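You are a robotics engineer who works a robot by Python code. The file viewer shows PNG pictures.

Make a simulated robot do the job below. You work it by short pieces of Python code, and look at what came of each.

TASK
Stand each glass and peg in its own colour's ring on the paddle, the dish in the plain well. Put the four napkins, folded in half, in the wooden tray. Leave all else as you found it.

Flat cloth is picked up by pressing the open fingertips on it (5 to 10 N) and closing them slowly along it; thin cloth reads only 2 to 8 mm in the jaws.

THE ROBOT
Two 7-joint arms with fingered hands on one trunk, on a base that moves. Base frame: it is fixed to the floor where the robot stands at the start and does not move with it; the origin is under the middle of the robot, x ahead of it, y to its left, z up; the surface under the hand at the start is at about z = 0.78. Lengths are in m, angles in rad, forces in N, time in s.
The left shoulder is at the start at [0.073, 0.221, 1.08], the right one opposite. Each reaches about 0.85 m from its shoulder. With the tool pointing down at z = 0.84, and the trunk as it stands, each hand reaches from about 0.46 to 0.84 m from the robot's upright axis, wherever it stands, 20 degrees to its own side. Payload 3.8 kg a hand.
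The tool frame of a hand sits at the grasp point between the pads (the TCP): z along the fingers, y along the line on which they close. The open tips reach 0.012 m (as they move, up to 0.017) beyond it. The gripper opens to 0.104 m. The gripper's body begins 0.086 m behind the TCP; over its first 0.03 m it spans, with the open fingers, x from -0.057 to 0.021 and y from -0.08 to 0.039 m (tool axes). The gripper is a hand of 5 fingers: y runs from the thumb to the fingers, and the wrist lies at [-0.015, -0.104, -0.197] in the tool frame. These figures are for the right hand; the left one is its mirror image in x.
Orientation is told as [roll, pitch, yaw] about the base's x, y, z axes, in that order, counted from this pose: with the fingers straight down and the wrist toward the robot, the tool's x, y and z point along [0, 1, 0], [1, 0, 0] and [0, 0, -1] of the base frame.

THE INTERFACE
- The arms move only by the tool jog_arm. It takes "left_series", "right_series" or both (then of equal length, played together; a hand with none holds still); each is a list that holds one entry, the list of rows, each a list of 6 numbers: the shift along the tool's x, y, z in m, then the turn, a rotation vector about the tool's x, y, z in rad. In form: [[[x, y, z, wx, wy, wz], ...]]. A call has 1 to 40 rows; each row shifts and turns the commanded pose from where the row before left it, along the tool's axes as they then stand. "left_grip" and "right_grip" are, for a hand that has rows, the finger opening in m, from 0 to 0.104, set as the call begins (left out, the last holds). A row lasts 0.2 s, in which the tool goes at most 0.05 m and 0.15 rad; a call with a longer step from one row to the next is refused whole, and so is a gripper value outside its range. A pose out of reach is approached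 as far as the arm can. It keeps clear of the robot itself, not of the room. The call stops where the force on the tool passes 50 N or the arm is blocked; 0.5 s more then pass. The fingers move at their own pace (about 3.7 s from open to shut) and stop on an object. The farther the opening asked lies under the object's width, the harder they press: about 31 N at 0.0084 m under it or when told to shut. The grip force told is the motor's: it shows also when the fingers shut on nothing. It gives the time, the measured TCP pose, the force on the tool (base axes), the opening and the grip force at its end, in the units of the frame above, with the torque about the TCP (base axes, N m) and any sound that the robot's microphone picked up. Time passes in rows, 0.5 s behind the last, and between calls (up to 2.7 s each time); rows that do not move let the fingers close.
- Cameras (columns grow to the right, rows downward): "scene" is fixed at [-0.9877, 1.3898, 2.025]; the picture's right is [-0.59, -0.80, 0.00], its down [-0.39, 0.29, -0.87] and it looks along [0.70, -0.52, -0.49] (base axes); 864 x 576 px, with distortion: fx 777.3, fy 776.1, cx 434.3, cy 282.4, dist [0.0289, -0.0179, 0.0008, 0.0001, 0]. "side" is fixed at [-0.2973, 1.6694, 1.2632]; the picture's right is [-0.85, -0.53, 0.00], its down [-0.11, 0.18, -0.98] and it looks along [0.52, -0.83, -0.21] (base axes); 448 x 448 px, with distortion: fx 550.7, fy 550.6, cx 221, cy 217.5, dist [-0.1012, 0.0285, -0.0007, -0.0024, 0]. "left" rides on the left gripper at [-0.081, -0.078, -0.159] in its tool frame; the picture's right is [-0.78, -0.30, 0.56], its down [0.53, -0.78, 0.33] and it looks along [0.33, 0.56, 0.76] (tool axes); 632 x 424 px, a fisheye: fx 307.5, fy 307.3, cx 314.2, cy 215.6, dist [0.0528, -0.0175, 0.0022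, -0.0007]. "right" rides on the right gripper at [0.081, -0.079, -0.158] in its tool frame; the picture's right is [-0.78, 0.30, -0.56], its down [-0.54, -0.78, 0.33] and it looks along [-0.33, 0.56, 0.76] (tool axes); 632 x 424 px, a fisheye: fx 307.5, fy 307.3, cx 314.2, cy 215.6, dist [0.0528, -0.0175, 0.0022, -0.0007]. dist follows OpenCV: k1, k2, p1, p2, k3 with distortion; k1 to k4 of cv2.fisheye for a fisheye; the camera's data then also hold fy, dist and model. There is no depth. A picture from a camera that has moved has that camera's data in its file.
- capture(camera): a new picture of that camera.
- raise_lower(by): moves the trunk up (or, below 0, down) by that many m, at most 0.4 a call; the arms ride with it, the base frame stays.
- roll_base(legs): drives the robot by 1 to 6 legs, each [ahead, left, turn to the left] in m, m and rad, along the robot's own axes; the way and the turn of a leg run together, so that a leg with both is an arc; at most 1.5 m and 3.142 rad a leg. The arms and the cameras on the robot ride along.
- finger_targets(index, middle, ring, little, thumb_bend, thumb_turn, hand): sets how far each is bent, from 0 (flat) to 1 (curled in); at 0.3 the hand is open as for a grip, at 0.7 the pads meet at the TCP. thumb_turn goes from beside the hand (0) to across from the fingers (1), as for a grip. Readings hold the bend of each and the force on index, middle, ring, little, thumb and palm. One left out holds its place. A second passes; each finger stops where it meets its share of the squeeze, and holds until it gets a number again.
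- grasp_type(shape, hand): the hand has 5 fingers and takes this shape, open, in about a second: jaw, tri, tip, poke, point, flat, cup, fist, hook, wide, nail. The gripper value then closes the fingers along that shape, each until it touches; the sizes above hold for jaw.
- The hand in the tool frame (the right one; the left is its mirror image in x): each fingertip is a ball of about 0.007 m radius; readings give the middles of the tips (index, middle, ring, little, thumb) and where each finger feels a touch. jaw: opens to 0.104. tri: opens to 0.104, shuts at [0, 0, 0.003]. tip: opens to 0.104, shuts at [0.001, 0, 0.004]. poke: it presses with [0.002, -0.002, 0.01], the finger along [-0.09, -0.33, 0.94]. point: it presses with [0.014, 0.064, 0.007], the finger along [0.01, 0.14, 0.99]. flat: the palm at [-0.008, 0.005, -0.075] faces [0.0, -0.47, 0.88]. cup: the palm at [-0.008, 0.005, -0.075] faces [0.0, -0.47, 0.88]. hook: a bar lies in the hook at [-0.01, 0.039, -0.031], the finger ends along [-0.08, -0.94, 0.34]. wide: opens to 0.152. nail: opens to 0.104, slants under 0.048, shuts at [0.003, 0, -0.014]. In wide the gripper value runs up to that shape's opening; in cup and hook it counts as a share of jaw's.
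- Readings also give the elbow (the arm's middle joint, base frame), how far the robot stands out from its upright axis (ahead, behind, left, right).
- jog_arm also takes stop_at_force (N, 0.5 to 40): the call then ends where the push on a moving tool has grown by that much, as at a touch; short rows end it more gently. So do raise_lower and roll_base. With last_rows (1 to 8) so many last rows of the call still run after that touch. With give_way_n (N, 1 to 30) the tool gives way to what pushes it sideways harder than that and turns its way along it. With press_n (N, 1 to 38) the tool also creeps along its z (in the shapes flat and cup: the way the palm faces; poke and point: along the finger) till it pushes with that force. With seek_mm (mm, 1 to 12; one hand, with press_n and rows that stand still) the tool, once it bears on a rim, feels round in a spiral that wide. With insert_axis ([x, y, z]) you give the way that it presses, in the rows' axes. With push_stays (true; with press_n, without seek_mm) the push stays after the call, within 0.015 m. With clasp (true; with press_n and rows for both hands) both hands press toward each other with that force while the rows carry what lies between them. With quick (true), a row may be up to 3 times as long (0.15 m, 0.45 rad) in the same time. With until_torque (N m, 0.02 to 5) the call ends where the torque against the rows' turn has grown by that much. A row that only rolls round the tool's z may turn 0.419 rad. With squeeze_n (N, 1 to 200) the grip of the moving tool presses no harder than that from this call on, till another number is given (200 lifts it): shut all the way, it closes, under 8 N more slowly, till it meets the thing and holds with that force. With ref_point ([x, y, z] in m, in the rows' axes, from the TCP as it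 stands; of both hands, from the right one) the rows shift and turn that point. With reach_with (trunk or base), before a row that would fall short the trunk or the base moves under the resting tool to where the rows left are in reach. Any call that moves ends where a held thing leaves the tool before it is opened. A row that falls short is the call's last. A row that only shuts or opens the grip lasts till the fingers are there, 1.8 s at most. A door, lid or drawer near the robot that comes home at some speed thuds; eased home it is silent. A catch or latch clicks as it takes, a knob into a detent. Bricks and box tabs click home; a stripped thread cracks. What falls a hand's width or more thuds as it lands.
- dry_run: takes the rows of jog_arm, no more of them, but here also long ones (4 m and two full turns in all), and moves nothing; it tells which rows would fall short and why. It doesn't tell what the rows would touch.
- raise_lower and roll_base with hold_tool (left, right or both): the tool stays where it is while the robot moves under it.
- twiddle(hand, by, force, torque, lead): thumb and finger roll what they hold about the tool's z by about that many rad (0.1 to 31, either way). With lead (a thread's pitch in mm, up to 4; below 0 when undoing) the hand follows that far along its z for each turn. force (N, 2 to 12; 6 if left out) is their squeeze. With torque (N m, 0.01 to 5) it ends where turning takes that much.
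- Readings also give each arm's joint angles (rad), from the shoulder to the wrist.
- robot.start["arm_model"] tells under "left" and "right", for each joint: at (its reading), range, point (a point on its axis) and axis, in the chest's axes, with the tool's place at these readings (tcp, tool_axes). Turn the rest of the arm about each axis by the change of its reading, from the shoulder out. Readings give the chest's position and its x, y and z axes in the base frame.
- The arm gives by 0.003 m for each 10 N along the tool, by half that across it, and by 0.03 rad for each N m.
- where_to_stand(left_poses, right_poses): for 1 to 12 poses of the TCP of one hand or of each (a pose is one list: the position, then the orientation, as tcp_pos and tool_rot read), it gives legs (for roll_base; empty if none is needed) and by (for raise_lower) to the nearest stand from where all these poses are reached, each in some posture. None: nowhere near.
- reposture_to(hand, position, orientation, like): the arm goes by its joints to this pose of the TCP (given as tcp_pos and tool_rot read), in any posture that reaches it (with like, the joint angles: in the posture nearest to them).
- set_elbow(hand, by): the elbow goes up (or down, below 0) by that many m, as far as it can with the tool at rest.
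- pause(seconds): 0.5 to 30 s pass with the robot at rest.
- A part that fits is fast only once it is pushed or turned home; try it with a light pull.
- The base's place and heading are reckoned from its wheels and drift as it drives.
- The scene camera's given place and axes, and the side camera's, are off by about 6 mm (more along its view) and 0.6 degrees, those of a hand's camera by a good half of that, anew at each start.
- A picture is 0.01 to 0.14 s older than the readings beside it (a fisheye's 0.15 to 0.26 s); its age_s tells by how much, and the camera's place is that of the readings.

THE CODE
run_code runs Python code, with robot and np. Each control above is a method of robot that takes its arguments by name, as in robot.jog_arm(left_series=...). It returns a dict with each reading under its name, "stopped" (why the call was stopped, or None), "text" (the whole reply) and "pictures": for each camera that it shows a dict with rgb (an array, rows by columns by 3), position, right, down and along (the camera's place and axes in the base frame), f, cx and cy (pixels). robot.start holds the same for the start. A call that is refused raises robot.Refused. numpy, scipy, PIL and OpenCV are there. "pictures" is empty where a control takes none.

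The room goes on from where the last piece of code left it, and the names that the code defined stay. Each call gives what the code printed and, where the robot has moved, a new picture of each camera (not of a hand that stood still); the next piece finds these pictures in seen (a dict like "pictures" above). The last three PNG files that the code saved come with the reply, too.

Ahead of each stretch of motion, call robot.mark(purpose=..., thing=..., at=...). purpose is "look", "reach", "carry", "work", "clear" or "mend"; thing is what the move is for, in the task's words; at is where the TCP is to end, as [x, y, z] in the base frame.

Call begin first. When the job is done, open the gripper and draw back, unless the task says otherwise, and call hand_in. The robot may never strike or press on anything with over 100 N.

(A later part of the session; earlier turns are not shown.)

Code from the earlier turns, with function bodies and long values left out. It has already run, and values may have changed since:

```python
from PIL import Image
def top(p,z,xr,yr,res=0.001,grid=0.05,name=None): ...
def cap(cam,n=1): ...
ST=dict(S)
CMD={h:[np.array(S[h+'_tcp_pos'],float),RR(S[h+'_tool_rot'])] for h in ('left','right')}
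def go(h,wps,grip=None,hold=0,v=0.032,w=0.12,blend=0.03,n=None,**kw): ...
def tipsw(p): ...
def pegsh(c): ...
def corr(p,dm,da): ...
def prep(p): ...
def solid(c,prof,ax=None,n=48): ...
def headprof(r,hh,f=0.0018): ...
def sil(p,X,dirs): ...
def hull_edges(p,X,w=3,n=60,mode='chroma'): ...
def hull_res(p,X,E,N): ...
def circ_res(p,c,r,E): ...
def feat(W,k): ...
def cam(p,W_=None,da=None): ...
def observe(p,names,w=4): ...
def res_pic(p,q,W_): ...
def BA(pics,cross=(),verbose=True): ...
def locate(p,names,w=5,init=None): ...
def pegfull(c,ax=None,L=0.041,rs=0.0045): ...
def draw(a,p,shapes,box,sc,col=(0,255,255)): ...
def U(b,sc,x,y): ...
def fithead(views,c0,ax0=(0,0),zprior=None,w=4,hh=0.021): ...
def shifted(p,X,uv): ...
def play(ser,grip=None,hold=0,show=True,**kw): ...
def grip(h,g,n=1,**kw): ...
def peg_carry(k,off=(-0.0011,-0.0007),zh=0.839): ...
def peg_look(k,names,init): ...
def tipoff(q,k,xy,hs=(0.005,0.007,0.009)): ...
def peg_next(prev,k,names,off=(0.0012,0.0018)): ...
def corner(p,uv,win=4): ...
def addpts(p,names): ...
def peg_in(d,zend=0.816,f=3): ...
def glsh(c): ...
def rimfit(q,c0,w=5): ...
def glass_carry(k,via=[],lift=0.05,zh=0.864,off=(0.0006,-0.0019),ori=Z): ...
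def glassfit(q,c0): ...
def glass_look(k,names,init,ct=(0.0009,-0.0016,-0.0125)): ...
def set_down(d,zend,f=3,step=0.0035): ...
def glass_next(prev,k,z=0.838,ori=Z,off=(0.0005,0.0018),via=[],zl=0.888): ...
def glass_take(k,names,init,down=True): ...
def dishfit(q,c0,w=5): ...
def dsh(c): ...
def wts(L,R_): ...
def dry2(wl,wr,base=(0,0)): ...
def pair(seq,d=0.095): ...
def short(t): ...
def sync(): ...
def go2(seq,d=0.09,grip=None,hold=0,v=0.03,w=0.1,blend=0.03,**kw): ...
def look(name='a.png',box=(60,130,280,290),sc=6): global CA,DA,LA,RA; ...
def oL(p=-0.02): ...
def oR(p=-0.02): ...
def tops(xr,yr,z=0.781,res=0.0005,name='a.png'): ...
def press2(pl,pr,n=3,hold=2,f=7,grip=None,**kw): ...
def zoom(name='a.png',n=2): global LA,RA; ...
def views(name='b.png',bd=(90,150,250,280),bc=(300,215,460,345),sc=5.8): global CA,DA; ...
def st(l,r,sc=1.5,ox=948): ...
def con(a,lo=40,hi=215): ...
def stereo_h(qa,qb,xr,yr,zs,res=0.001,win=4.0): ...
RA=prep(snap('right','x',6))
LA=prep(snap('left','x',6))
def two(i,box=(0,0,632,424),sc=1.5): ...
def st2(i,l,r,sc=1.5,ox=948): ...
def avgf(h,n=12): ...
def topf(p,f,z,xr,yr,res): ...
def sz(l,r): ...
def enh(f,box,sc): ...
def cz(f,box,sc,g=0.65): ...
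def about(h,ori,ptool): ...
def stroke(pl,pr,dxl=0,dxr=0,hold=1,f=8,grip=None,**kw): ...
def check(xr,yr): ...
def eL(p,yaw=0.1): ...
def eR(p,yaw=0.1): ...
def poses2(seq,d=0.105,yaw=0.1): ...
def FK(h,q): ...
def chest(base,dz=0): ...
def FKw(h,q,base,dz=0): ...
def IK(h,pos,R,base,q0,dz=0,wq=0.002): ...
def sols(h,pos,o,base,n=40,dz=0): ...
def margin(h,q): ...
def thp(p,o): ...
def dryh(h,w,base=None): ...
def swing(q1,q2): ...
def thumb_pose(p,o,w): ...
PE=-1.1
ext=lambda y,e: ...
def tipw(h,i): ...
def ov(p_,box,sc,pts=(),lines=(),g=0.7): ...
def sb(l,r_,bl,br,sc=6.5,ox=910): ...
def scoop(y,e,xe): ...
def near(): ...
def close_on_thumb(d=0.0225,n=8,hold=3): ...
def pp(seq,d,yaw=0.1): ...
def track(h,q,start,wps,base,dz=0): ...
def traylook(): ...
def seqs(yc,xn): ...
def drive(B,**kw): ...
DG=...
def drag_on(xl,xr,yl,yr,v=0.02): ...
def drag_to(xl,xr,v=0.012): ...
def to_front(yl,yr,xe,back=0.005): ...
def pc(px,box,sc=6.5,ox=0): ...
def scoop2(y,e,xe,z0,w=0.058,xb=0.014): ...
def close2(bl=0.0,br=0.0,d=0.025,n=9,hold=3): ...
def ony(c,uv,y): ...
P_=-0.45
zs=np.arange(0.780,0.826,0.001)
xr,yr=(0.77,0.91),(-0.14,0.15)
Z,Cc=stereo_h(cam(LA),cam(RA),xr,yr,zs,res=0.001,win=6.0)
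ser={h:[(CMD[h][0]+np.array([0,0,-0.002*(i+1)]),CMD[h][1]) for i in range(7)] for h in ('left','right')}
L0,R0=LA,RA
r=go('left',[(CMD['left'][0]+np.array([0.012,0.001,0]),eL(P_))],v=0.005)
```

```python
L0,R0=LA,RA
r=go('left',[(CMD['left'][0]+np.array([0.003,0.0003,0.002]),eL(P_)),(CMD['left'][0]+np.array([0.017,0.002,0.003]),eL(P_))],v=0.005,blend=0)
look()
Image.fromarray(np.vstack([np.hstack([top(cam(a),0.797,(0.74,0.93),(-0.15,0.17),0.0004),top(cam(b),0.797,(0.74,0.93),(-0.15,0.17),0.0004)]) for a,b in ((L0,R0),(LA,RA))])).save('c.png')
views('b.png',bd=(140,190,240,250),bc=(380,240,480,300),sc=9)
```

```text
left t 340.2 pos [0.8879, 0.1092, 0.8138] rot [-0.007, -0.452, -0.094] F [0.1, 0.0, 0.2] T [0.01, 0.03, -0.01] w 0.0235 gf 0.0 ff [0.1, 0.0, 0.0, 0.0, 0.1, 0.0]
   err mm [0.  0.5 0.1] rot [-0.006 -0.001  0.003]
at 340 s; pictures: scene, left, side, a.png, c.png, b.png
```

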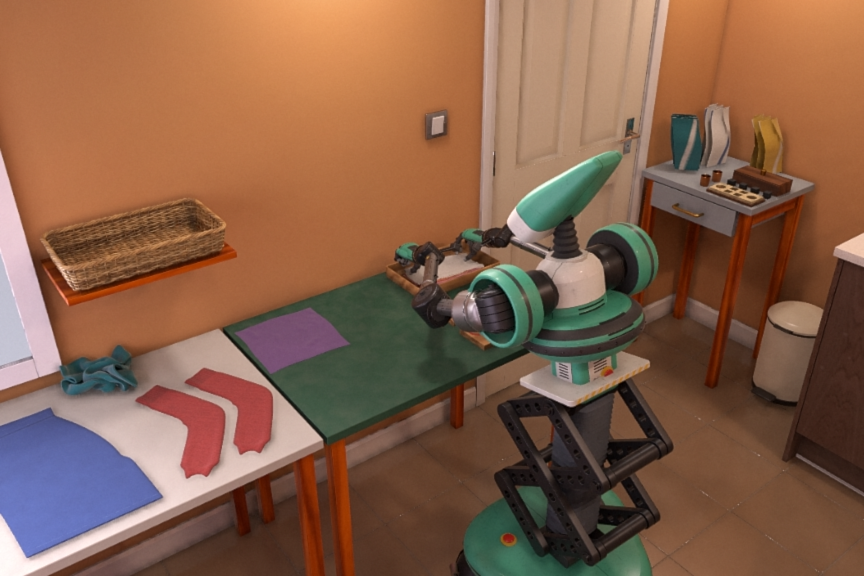

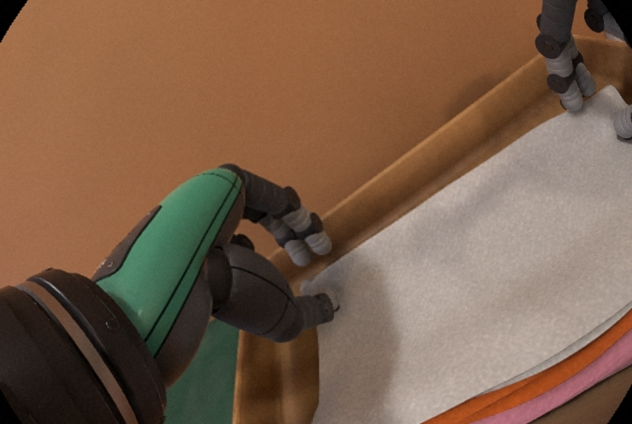

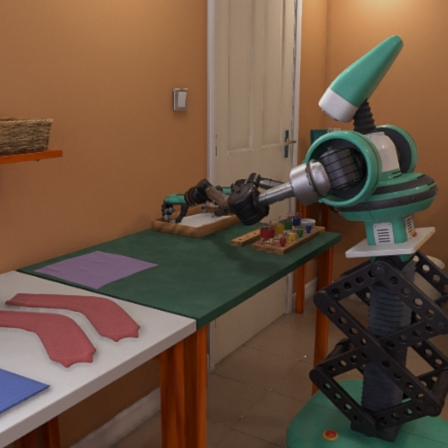

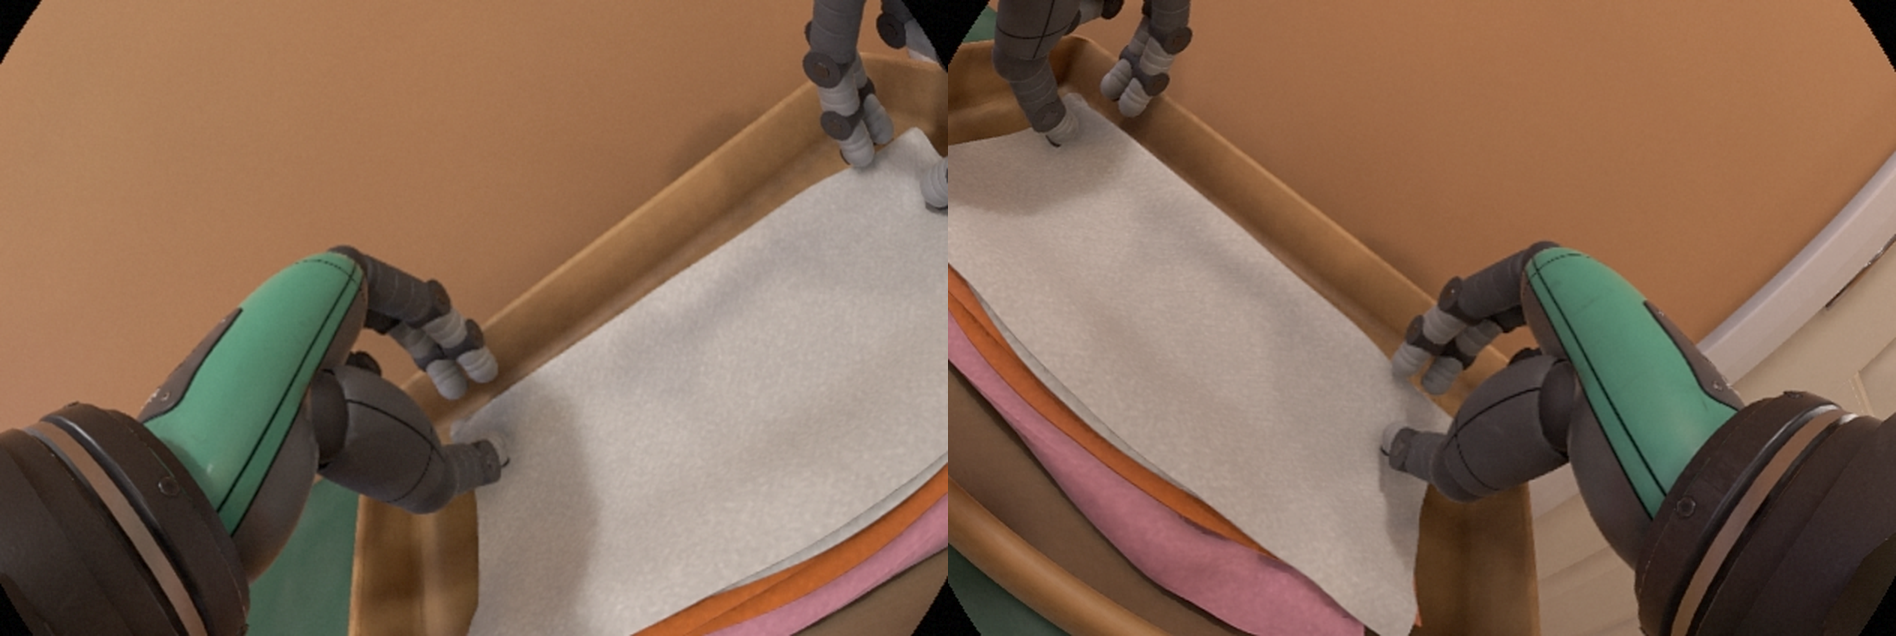

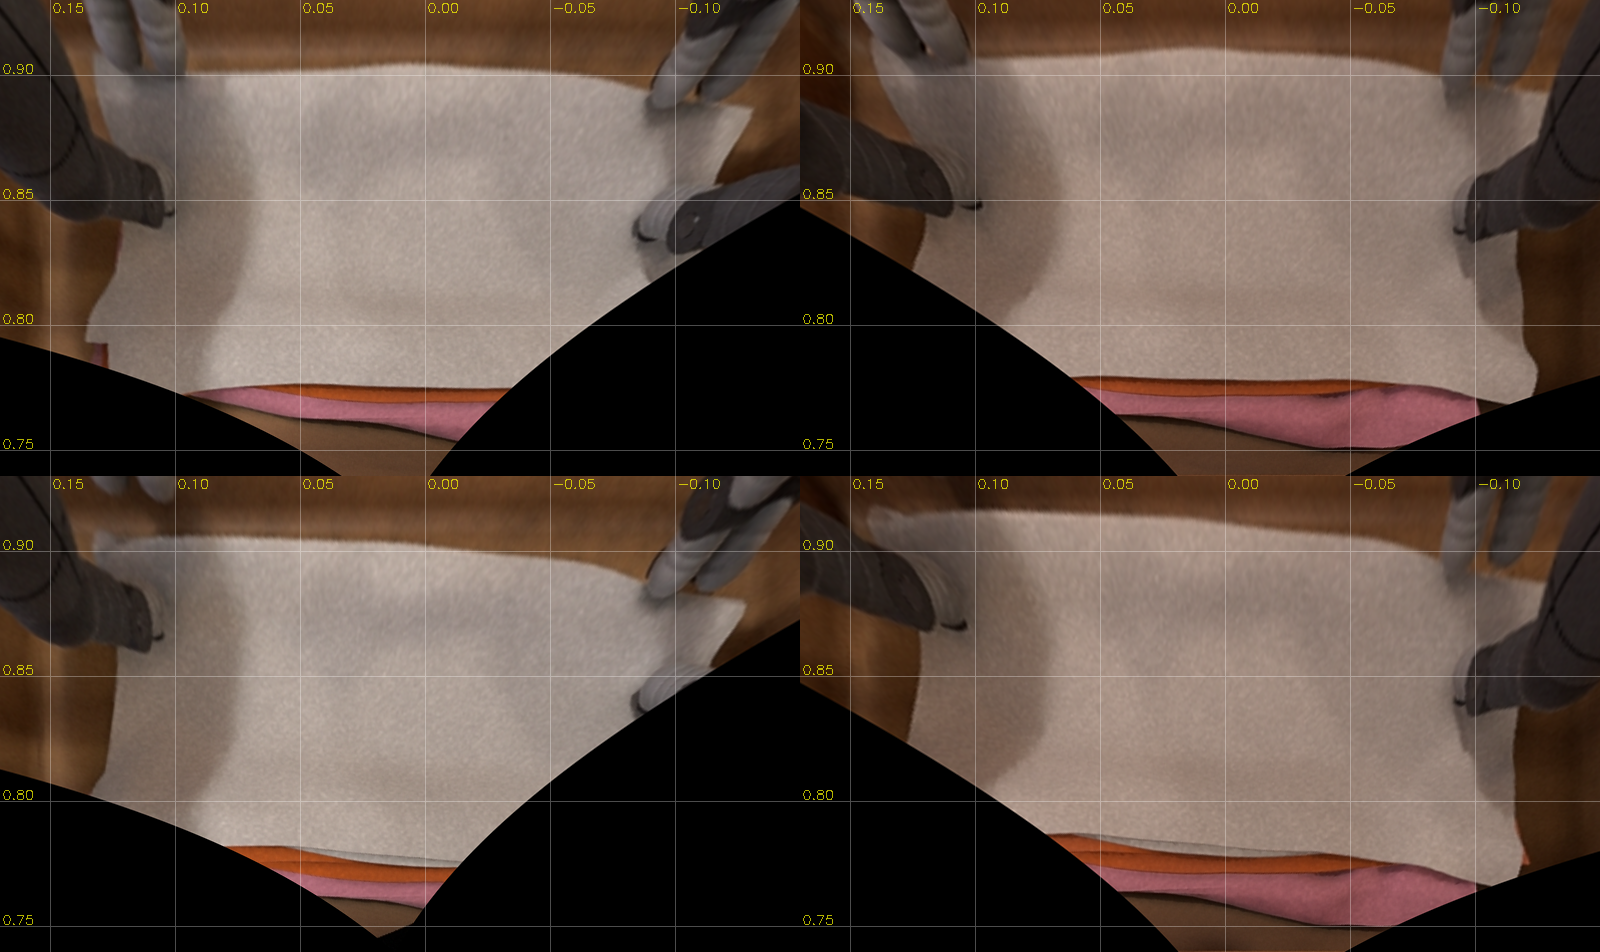

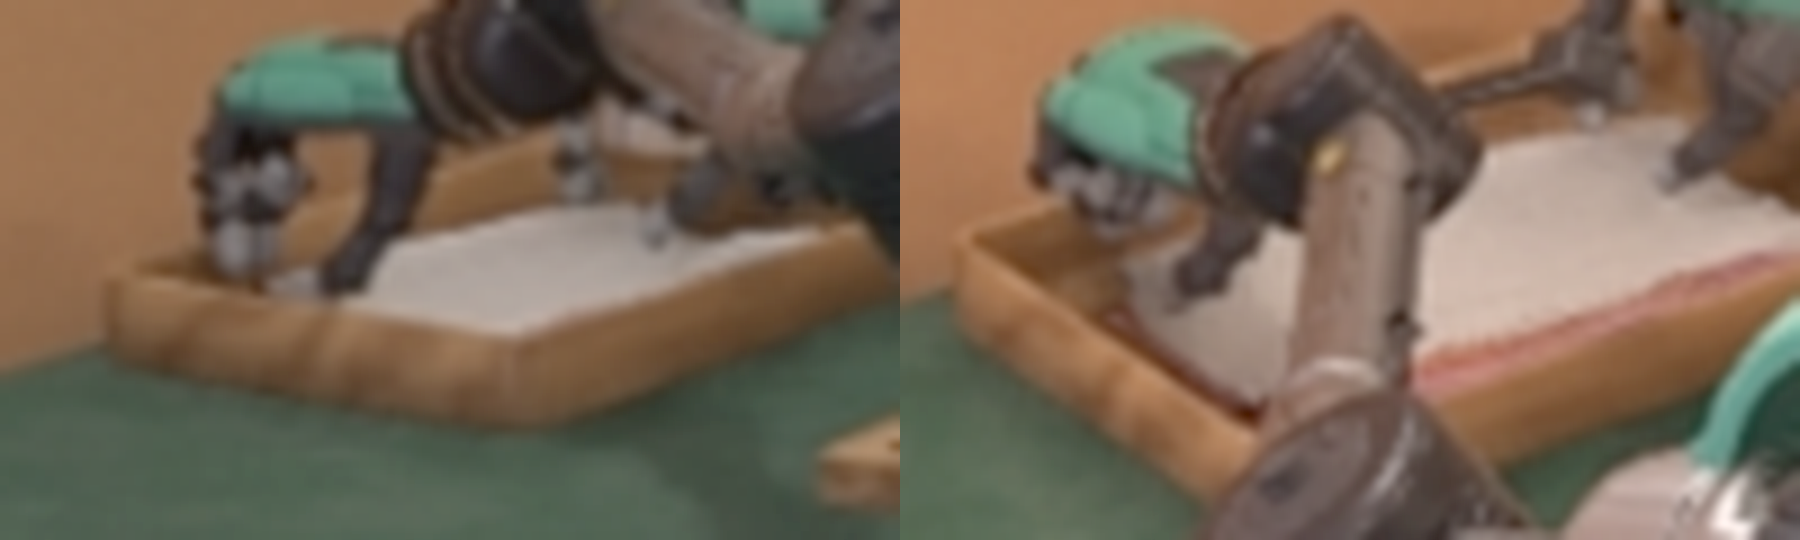

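```python
cl,cr=CMD['left'][0],CMD['right'][0]
r=go2(([(cl+[0.002,0,0],eL(P_))],[(cr+[0.010,0,0.0005],eR(P_))]),v=0.005)
robot.mark(purpose='clear',thing='white napkin',at=[0.78,0.11,0.92])
cl,cr=CMD['left'][0],CMD['right'][0]
r=go2(([(cl+[0,0,0.03],eL(P_)),(np.array([0.78,0.11,0.92]),eL(P_))],[(cr+[0,0,0.03],eR(P_)),(np.array([0.78,-0.095,0.92]),eR(P_))]),v=0.022,blend=0.012)
traylook()
```

```text
left t 341.4 pos [0.8903, 0.1088, 0.8134] rot [-0.007, -0.452, -0.094] F [0.1, -0.1, 0.0] T [0.01, 0.02, 0.01] w 0.0235 gf 0.1 ff [0.1, 0.0, 0.0, 0.0, 0.0, 0.1]
right t 341.4 pos [0.8689, -0.0959, 0.8108] rot [0.0, -0.45, 0.094] F [0.3, -0.2, 0.0] T [0.03, 0.02, 0.04] w 0.0229 gf 0.1 ff [0.1, 0.0, 0.0, 0.0, 0.1, 0.1]
   err mm [ 0.4  0.1 -0.3] rot [-0.006 -0.001  0.003]
   err mm [-0.1 -0.5 -0.3] rot [-0.     0.    -0.006]
left t 343.7 pos [0.7797, 0.1103, 0.9196] rot [-0.009, -0.454, -0.094] F [0.3, -0.1, 0.4] T [0.01, 0.07, 0.0] w 0.0235 gf 0.1 ff [0.1, 0.1, 0.1, 0.0, 0.0, 0.0]
right t 343.7 pos [0.7791, -0.0947, 0.92] rot [0.0, -0.454, 0.092] F [0.5, -0.5, 0.0] T [0.06, 0.05, 0.06] w 0.0229 gf 0.1 ff [0.0, 0.0, 0.1, 0.1, 0.1, 0.0]
   err mm [-0.3  0.3 -0.4] rot [-0.008 -0.003  0.002]
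   err mm [-0.9  0.3  0. ] rot [ 0.    -0.004 -0.008]
at 344 s; pictures: scene, right, left, side, a.png, b.png, c.png
```

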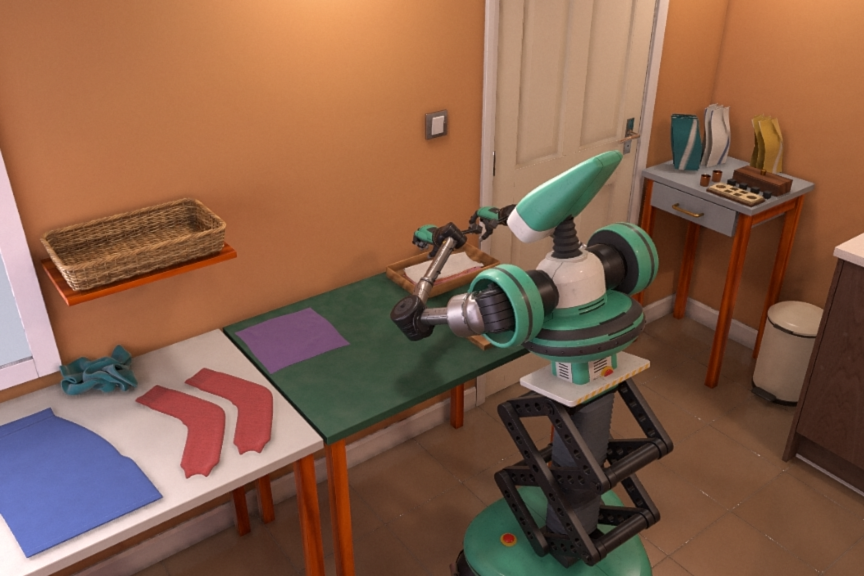

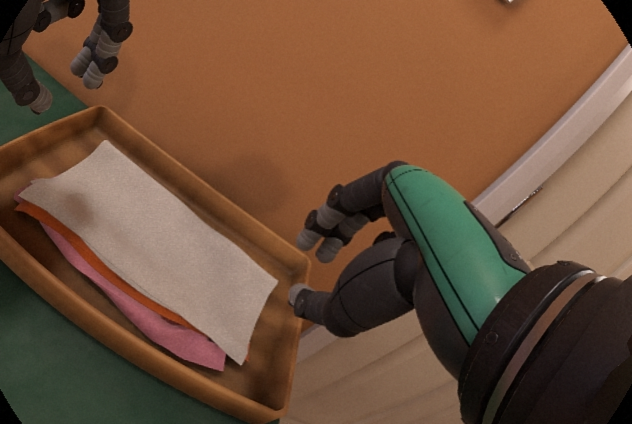

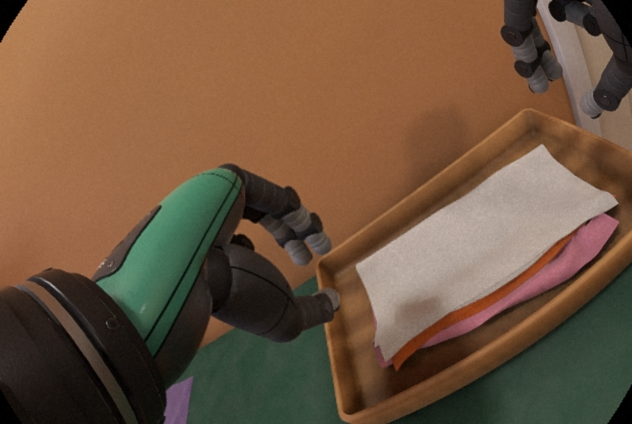

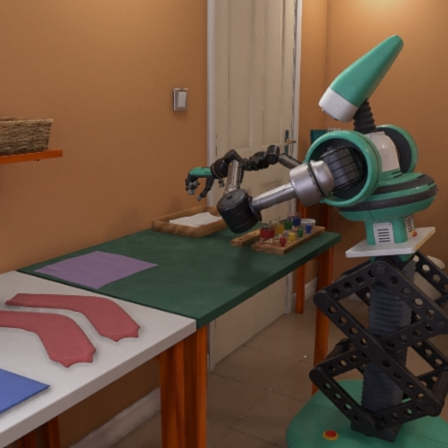

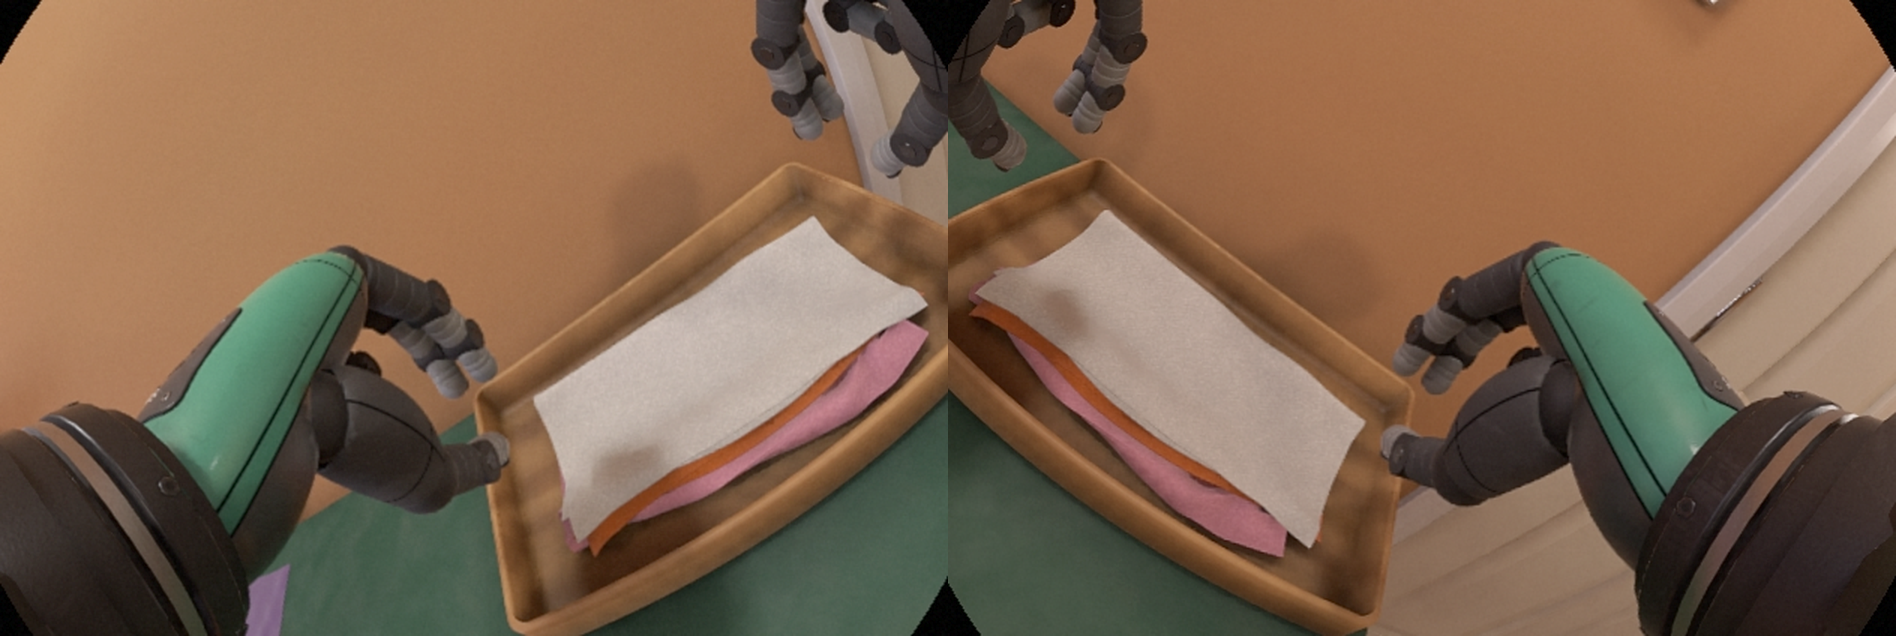

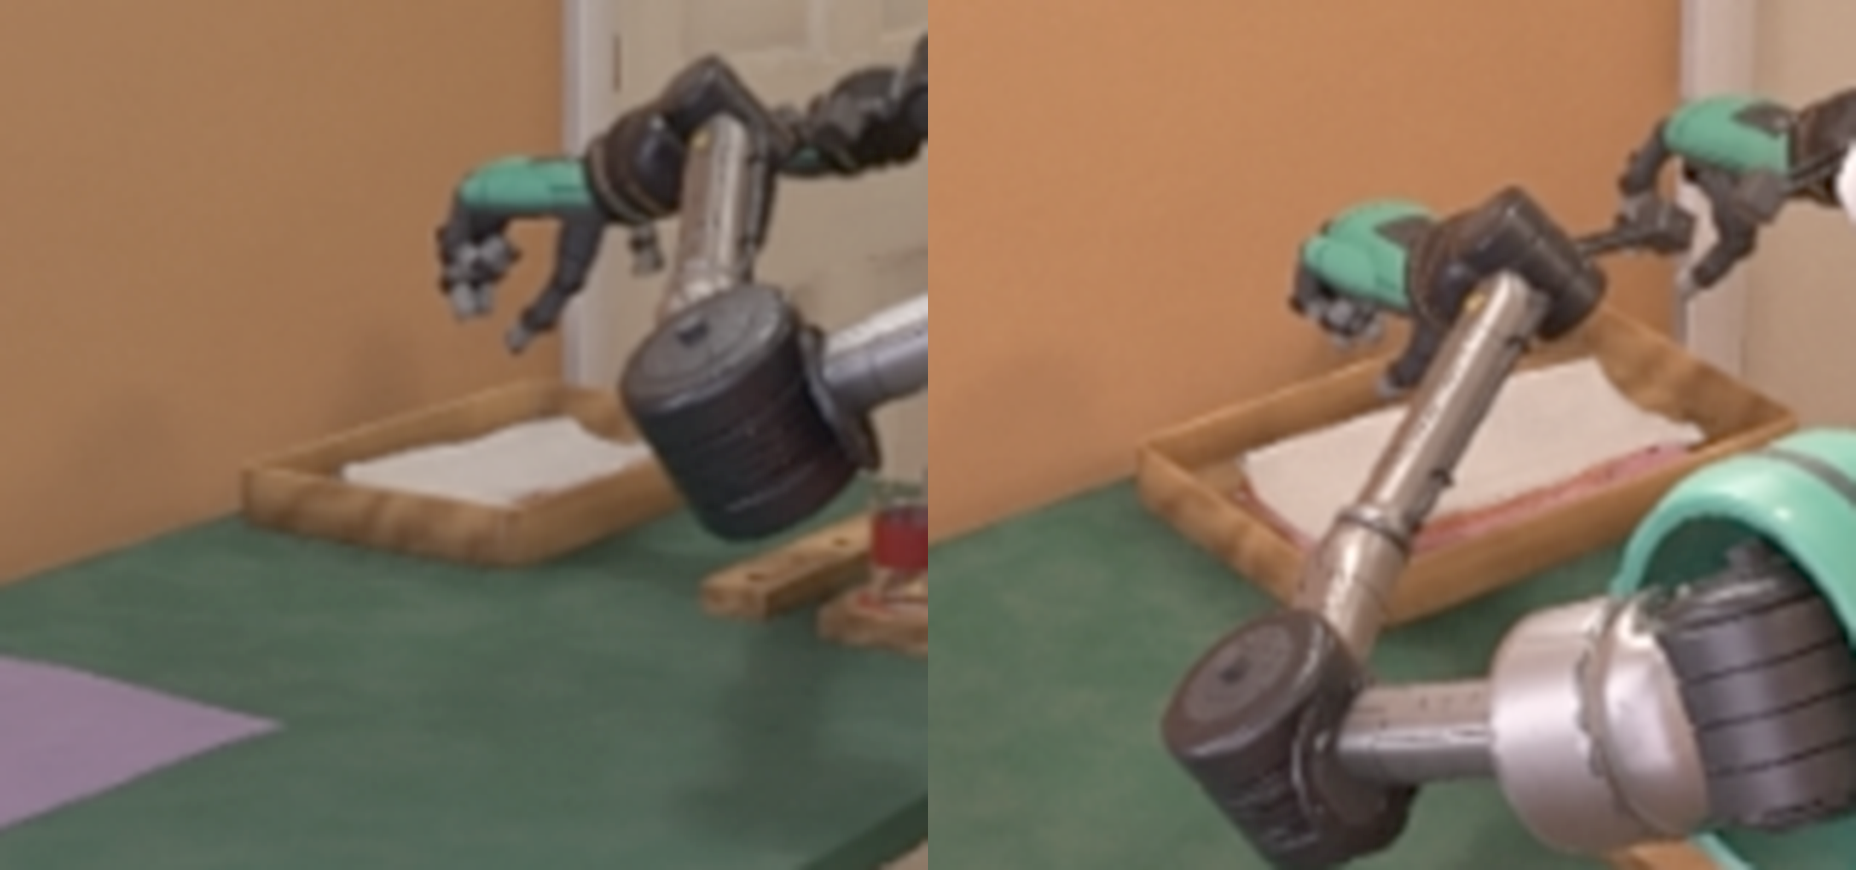

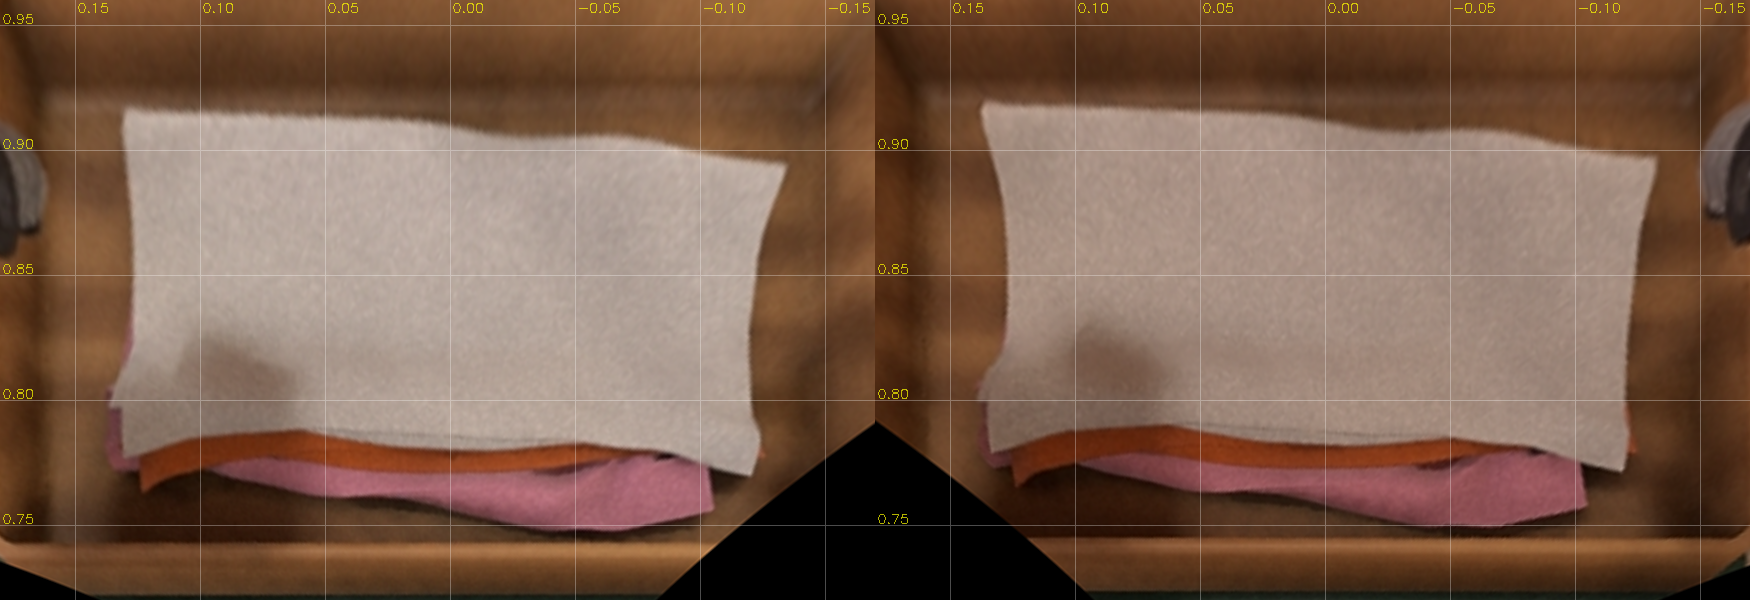

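```python
yc=0.597
def seqs2(yc,xn,p0):
    out=[]
    for s,e in ((1,eL),(-1,eR)):
        y=yc+s*0.095;y2=yc+s*0.1035
        out.append([(thp([xn+0.031,y,0.85],e(p0)),e(p0)),(thp([xn+0.031,y,0.789],e(p0)),e(p0)),(thp([0.5,y,0.789],e(p0)),e(p0)),(thp([0.347,y,0.789],e(p0)),e(p0)),
                (thumb_pose([0.317,y2,0.812],e(-0.6),0.052),e(-0.6)),(thumb_pose([0.296,y2,0.785],e(-0.92),0.052),e(-0.92)),(thumb_pose([0.309,y2,0.735],e(PE),0.052),e(PE)),(thumb_pose([0.333,y2,0.735],e(PE),0.052),e(PE)),(np.array([0.322,y2,0.788]),e(PE)),(np.array([0.385,y2,0.94]),e(-0.75)),(np.array([0.46,y2-0.06,1.075]),e(-0.45))])
    return out
for B in ((-0.2,0.39),(-0.17,0.39),(-0.14,0.39),(-0.17,0.5),(-0.14,0.5),(-0.17,0.6),(-0.14,0.6),(-0.11,0.5)):
    for p0 in (-0.3,-0.5):
        wl,wr=seqs2(yc,0.66,p0)
        print(B,p0,dry2(wl,wr,B)[:260])
Image.fromarray(top(cap('scene',2),0.781,(0.6,0.98),(0.42,0.8),0.0005)).save('a.png')
```

```text
(-0.2, 0.39) -0.3 left hand would fall short: row 1, 2, 3 (row 1: the arm is stretched; short by 0.101 m and 0.035 rad; another posture of the arm reaches the last pose; with reach_with the robot looks for a place from which the rows are in reach) | right hand would fall short:
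(-0.2, 0.39) -0.5 left hand would fall short: row 1, 2, 3 (row 1: the arm is stretched; short by 0.07 m and 0.0 rad; another posture of the arm reaches the last pose; with reach_with the robot looks for a place from which the rows are in reach) | right hand would fall short: ro
(-0.17, 0.39) -0.3 left hand would fall short: row 1, 2, 3 (row 1: the arm is stretched; short by 0.063 m and 0.017 rad; another posture of the arm reaches the last pose; with reach_with the robot looks for a place from which the rows are in reach) | right hand would fall short:
(-0.17, 0.39) -0.5 left hand would fall short: row 1, 2 (row 1: the arm is stretched; short by 0.029 m and 0.0 rad; another posture of the arm reaches the last pose; with reach_with the robot looks for a place from which the rows are in reach) | right hand would fall short: row 
(-0.14, 0.39) -0.3 left hand would fall short: row 1, 2 (row 1: the arm is stretched; short by 0.023 m and 0.017 rad; another posture of the arm reaches the last pose; with reach_with the robot looks for a place from which the rows are in reach) | right hand would fall short: ro
(-0.14, 0.39) -0.5 left hand would fall short: row 2 (row 2: the arm is stretched; short by 0.009 m and 0.0 rad; another posture of the arm reaches the last pose; with reach_with the robot looks for a place from which the rows are in reach) | right hand would fall short: row 1, 
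(-0.17, 0.5) -0.3 left hand would fall short: row 1, 2 (row 1: the arm is stretched; short by 0.047 m and 0.017 rad; another posture of the arm reaches the last pose; with reach_with the robot looks for a place from which the rows are in reach) | right hand would fall short: ro
(-0.17, 0.5) -0.5 left hand would fall short: row 1, 2 (row 1: the arm is stretched; short by 0.013 m and 0.0 rad; another posture of the arm reaches the last pose; with reach_with the robot looks for a place from which the rows are in reach) | right hand would fall short: row 
(-0.14, 0.5) -0.3 left hand would fall short: row 1, 2 (row 1: the arm is stretched; short by 0.009 m and 0.0 rad; another posture of the arm reaches the last pose; with reach_with the robot looks for a place from which the rows are in reach) | right hand would fall short: row 
(-0.14, 0.5) -0.5 right hand would fall short: row 1, 2 (row 1: the arm is stretched; short by 0.013 m and 0.0 rad; another posture of the arm reaches the last pose; with reach_with the robot looks for a place from which the rows are in reach)
(-0.17, 0.6) -0.3 left hand would fall short: row 1, 2, 3 (row 1: the arm is stretched; short by 0.048 m and 0.035 rad; another posture of the arm reaches the last pose; with reach_with the robot looks for a place from which the rows are in reach) | right hand would fall short:
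(-0.17, 0.6) -0.5 left hand would fall short: row 1, 2 (row 1: the arm is stretched; short by 0.021 m and 0.0 rad; another posture of the arm reaches the last pose; with reach_with the robot looks for a place from which the rows are in reach) | right hand would fall short: row 
(-0.14, 0.6) -0.3 left hand would fall short: row 1, 2 (row 1: the arm is stretched; short by 0.017 m and 0.017 rad; another posture of the arm reaches the last pose; with reach_with the robot looks for a place from which the rows are in reach) | right hand would fall short: ro
(-0.14, 0.6) -0.5 every row is in reach
(-0.11, 0.5) -0.3 left hand would fall short: row 5, 6, 10, 11 (row 5: joint 4 at its end (1 is at the shoulder); short by 0.02 m and 0.14 rad; another posture of the arm reaches the last pose; with reach_with the robot looks for a place from which the rows are in reach) | righ
(-0.11, 0.5) -0.5 left hand would fall short: row 5, 6, 10, 11 (row 5: joint 4 at its end (1 is at the shoulder); short by 0.02 m and 0.052 rad; another posture of the arm reaches the last pose; with reach_with the robot looks for a place from which the rows are in reach)
at 344 s; pictures: scene, side, a.png
```

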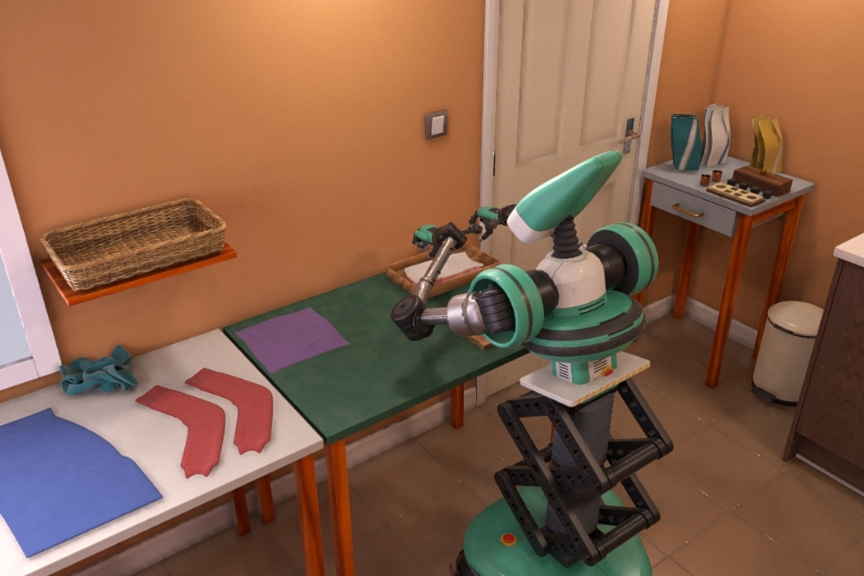

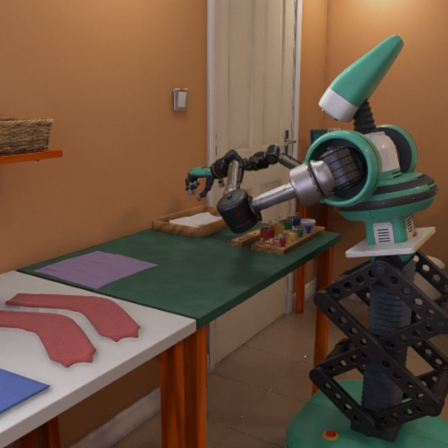

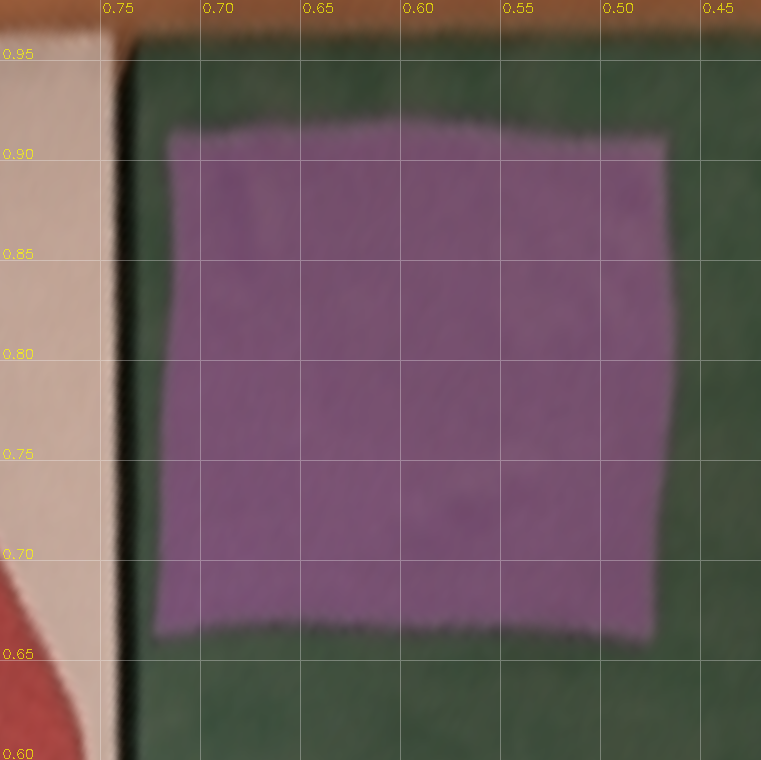

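```python
robot.mark(purpose='reach',thing='purple napkin',at=[0.72,0.695,0.80])
yc=0.603
wl=[(np.array([0.70,0.58,0.91]),eL(-0.33)),(thp([0.692,yc+DG,0.84],eL(-0.25)),eL(-0.25))]
wr=[(np.array([0.70,0.385,0.91]),eR(-0.33)),(thp([0.692,yc-DG,0.84],eR(-0.25)),eR(-0.25))]
print(dry2(wl+[(thp([0.70,yc+DG,0.785],eL(-0.25)),eL(-0.25))],wr+[(thp([0.70,yc-DG,0.785],eR(-0.25)),eR(-0.25))],(0.0,0.39)))
print(dry2(wl+[(thp([0.70,yc+DG,0.785],eL(-0.25)),eL(-0.25))],wr+[(thp([0.70,yc-DG,0.785],eR(-0.25)),eR(-0.25))],(-0.03,0.39)))
```

```text
every row is in reach
right hand would fall short: row 3 (row 3: joint 2 at its end (1 is at the shoulder); short by 0.022 m and 0.0 rad; the last pose is in reach with the trunk moved by -0.15 m; with reach_with the robot looks for a place from which the rows are in reach)
at 344 s; pictures: scene, side
```

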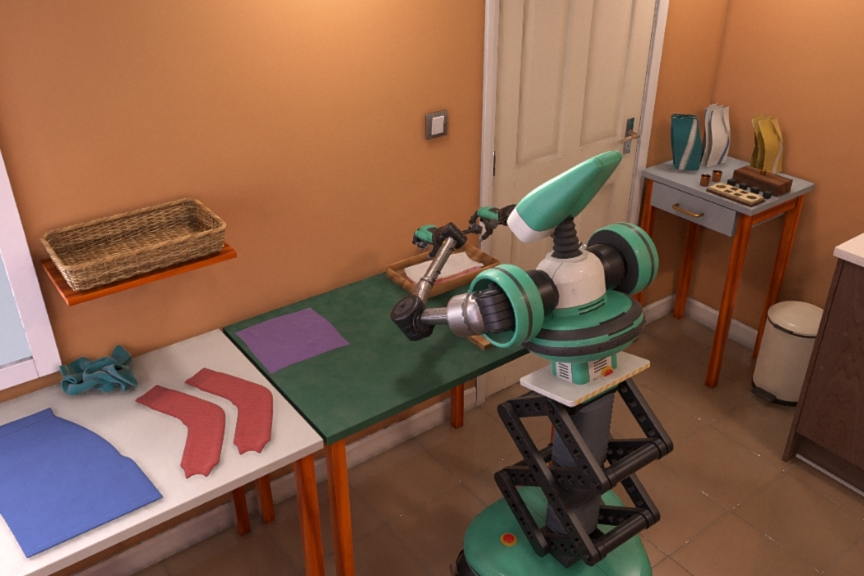

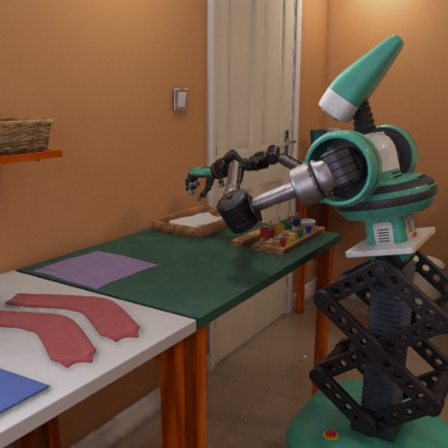

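```python
B=(0.02,0.43)
sh=np.array([B[0]-ST['robot x, y, heading'][0],B[1]-ST['robot x, y, heading'][1],0])
for h,w,e,s in (('left',wl,eL,1),('right',wr,eR,-1)):
    try:
        o=track(h,ST[h+'_joint angles'],(CMD[h][0]+sh,CMD[h][1]),w+[(thp([0.70,yc+s*DG,0.785],e(-0.25)),e(-0.25))],(B[0],B[1],0))
    except Exception as ex:
        print(ex);o=track(h,ST[h+'_joint angles'],(CMD[h][0]+sh,CMD[h][1]),w+[(thp([0.70,yc+s*DG,0.785],e(-0.25)),e(-0.25))],B)
    for p_,q,e_,el in o[::6]+[o[-1]]: print(h,np.round(p_,3),np.round(q,2),np.round(e_,4),np.round(el,3))
print(dry2(wl+[(thp([0.70,yc+DG,0.785],eL(-0.25)),eL(-0.25))],wr+[(thp([0.70,yc-DG,0.785],eR(-0.25)),eR(-0.25))],B))
```

```text
left [0.699 0.426 0.92 ] [ 1.28  0.34 -1.02  1.62  0.2  -1.25  0.96] 0.0 [[0.093 0.581 1.081]
 [0.093 0.65  1.081]
 [0.166 0.679 1.04 ]
 [0.349 0.722 0.955]
 [0.421 0.643 0.977]
 [0.522 0.459 1.053]
 [0.571 0.454 1.027]]
left [0.7   0.495 0.915] [ 1.25  0.51 -0.96  1.7   0.34 -1.21  0.87] 0.0 [[0.093 0.581 1.081]
 [0.093 0.65  1.081]
 [0.159 0.693 1.041]
 [0.331 0.77  0.957]
 [0.411 0.7   0.981]
 [0.53  0.527 1.057]
 [0.577 0.523 1.03 ]]
left [0.7   0.566 0.911] [ 1.22  0.67 -0.89  1.73  0.5  -1.16  0.77] 0.0 [[0.093 0.581 1.081]
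 [0.093 0.65  1.081]
 [0.151 0.705 1.043]
 [0.309 0.813 0.965]
 [0.397 0.754 0.988]
 [0.538 0.598 1.062]
 [0.584 0.593 1.031]]
left [0.708 0.63  0.884] [ 1.17  0.79 -0.86  1.67  0.63 -1.05  0.65] 0.0 [[0.093 0.581 1.081]
 [0.093 0.65  1.081]
 [0.144 0.712 1.045]
 [0.287 0.84  0.968]
 [0.385 0.796 0.984]
 [0.553 0.661 1.042]
 [0.597 0.657 1.01 ]]
left [0.717 0.69  0.849] [ 1.14  0.85 -0.85  1.55  0.75 -0.93  0.51] 0.0 [[0.093 0.581 1.081]
 [0.093 0.65  1.081]
 [0.139 0.716 1.046]
 [0.272 0.855 0.969]
 [0.377 0.827 0.975]
 [0.569 0.72  1.014]
 [0.612 0.715 0.98 ]]
left [0.725 0.695 0.795] [ 1.08  0.81 -0.87  1.45  0.71 -0.81  0.5 ] 0.0 [[0.093 0.581 1.081]
 [0.093 0.65  1.081]
 [0.139 0.714 1.041]
 [0.271 0.846 0.953]
 [0.378 0.823 0.946]
 [0.578 0.725 0.96 ]
 [0.62  0.721 0.926]]
left [0.725 0.695 0.795] [ 1.08  0.81 -0.87  1.45  0.71 -0.81  0.5 ] 0.0 [[0.093 0.581 1.081]
 [0.093 0.65  1.081]
 [0.139 0.714 1.041]
 [0.271 0.846 0.953]
 [0.378 0.823 0.946]
 [0.578 0.725 0.96 ]
 [0.62  0.721 0.926]]
right [0.699 0.221 0.92 ] [ 0.92  0.67 -0.5   1.8   0.45 -1.08  0.51] 0.0 [[0.091 0.277 1.08 ]
 [0.091 0.208 1.08 ]
 [0.135 0.154 1.028]
 [0.264 0.038 0.915]
 [0.36  0.076 0.949]
 [0.522 0.189 1.052]
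 [0.571 0.193 1.027]]
right [0.699 0.289 0.916] [ 1.    0.51 -0.61  1.76  0.33 -1.2   0.58] 0.0 [[0.091 0.277 1.08 ]
 [0.091 0.208 1.08 ]
 [0.145 0.165 1.026]
 [0.293 0.079 0.911]
 [0.384 0.128 0.947]
 [0.529 0.257 1.057]
 [0.576 0.262 1.029]]
right [0.7   0.359 0.912] [ 1.09  0.34 -0.7   1.66  0.24 -1.29  0.64] 0.0 [[0.091 0.277 1.08 ]
 [0.091 0.208 1.08 ]
 [0.154 0.179 1.027]
 [0.32  0.128 0.915]
 [0.405 0.186 0.95 ]
 [0.537 0.328 1.061]
 [0.583 0.332 1.031]]
right [0.705 0.425 0.891] [ 1.14  0.17 -0.79  1.5   0.17 -1.3   0.7 ] 0.0 [[0.091 0.277 1.08 ]
 [0.091 0.208 1.08 ]
 [0.16  0.193 1.028]
 [0.336 0.178 0.921]
 [0.419 0.242 0.949]
 [0.549 0.394 1.048]
 [0.594 0.399 1.016]]
right [0.714 0.488 0.861] [ 1.19 -0.01 -0.85  1.25  0.11 -1.24  0.76] 0.0 [[0.091 0.277 1.08 ]
 [0.091 0.208 1.08 ]
 [0.163 0.208 1.031]
 [0.344 0.231 0.932]
 [0.428 0.299 0.947]
 [0.564 0.458 1.024]
 [0.607 0.462 0.99 ]]
right [0.724 0.511 0.806] [ 1.18 -0.09 -0.9   1.05  0.06 -1.1   0.81] 0.0 [[0.091 0.277 1.08 ]
 [0.091 0.208 1.08 ]
 [0.163 0.216 1.031]
 [0.339 0.256 0.93 ]
 [0.426 0.321 0.928]
 [0.576 0.481 0.971]
 [0.619 0.485 0.937]]
right [0.725 0.511 0.795] [ 1.18 -0.09 -0.9   1.02  0.05 -1.07  0.82] 0.0 [[0.091 0.277 1.08 ]
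 [0.091 0.208 1.08 ]
 [0.162 0.216 1.03 ]
 [0.337 0.258 0.929]
 [0.425 0.322 0.923]
 [0.578 0.481 0.96 ]
 [0.62  0.485 0.925]]
every row is in reach
at 344 s; pictures: scene, side
```

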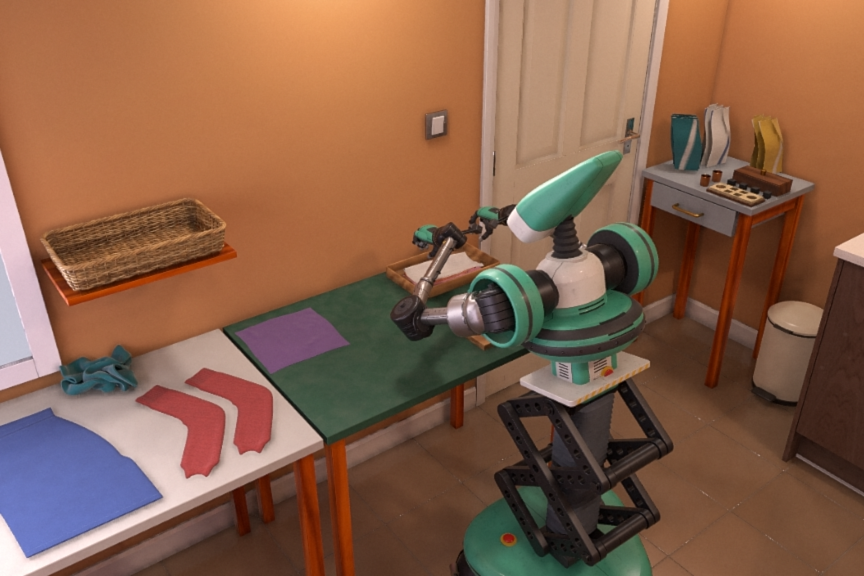

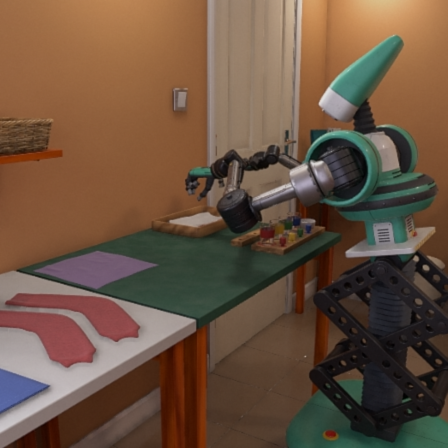

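```python
r=drive(B)
if not r['stopped']:
    r=go2((wl,wr),grip=0.04,v=0.04,blend=0.05)
look();tops((0.60,0.96),(0.42,0.78),0.781,0.0005,'c.png')
```

```text
left t 346.4 pos [0.6986, 0.429, 0.9198] rot [-0.009, -0.454, -0.096] F [0.2, -0.2, -0.2] T [0.01, -0.01, 0.02] w 0.0235 gf 0.1 ff [0.0, 0.0, 0.0, 0.0, 0.0, 0.1]
right t 346.4 pos [0.6976, 0.2234, 0.9205] rot [0.0, -0.454, 0.092] F [-0.1, 0.1, 0.0] T [-0.01, -0.02, -0.01] w 0.0229 gf 0.0 ff [0.1, 0.1, 0.1, 0.0, 0.0, 0.0]
[0.0228, 0.4384, -0.005] [0.3501, 0.7261, 0.9542] [0.259, 0.0429, 0.915]
left t 348.9 pos [0.7177, 0.6952, 0.8492] rot [0.002, -0.251, -0.101] F [0.4, -0.2, 0.0] T [0.02, 0.04, 0.0] w 0.0406 gf 0.2 ff [0.0, 0.0, 0.1, 0.1, 0.0, 0.1]
right t 348.9 pos [0.7166, 0.5101, 0.8488] rot [0.0, -0.25, 0.098] F [0.4, 0.0, 0.0] T [-0.01, 0.05, 0.0] w 0.0371 gf 0.0 ff [0.0, 0.0, 0.1, 0.0, 0.0, 0.0]
   err mm [ 0.4 -0.3 -0.4] rot [ 0.002 -0.001 -0.001]
   err mm [-0.7 -0.4 -0.8] rot [-0.     0.    -0.002]
at 349 s; pictures: scene, right, left, side, a.png, c.png
```

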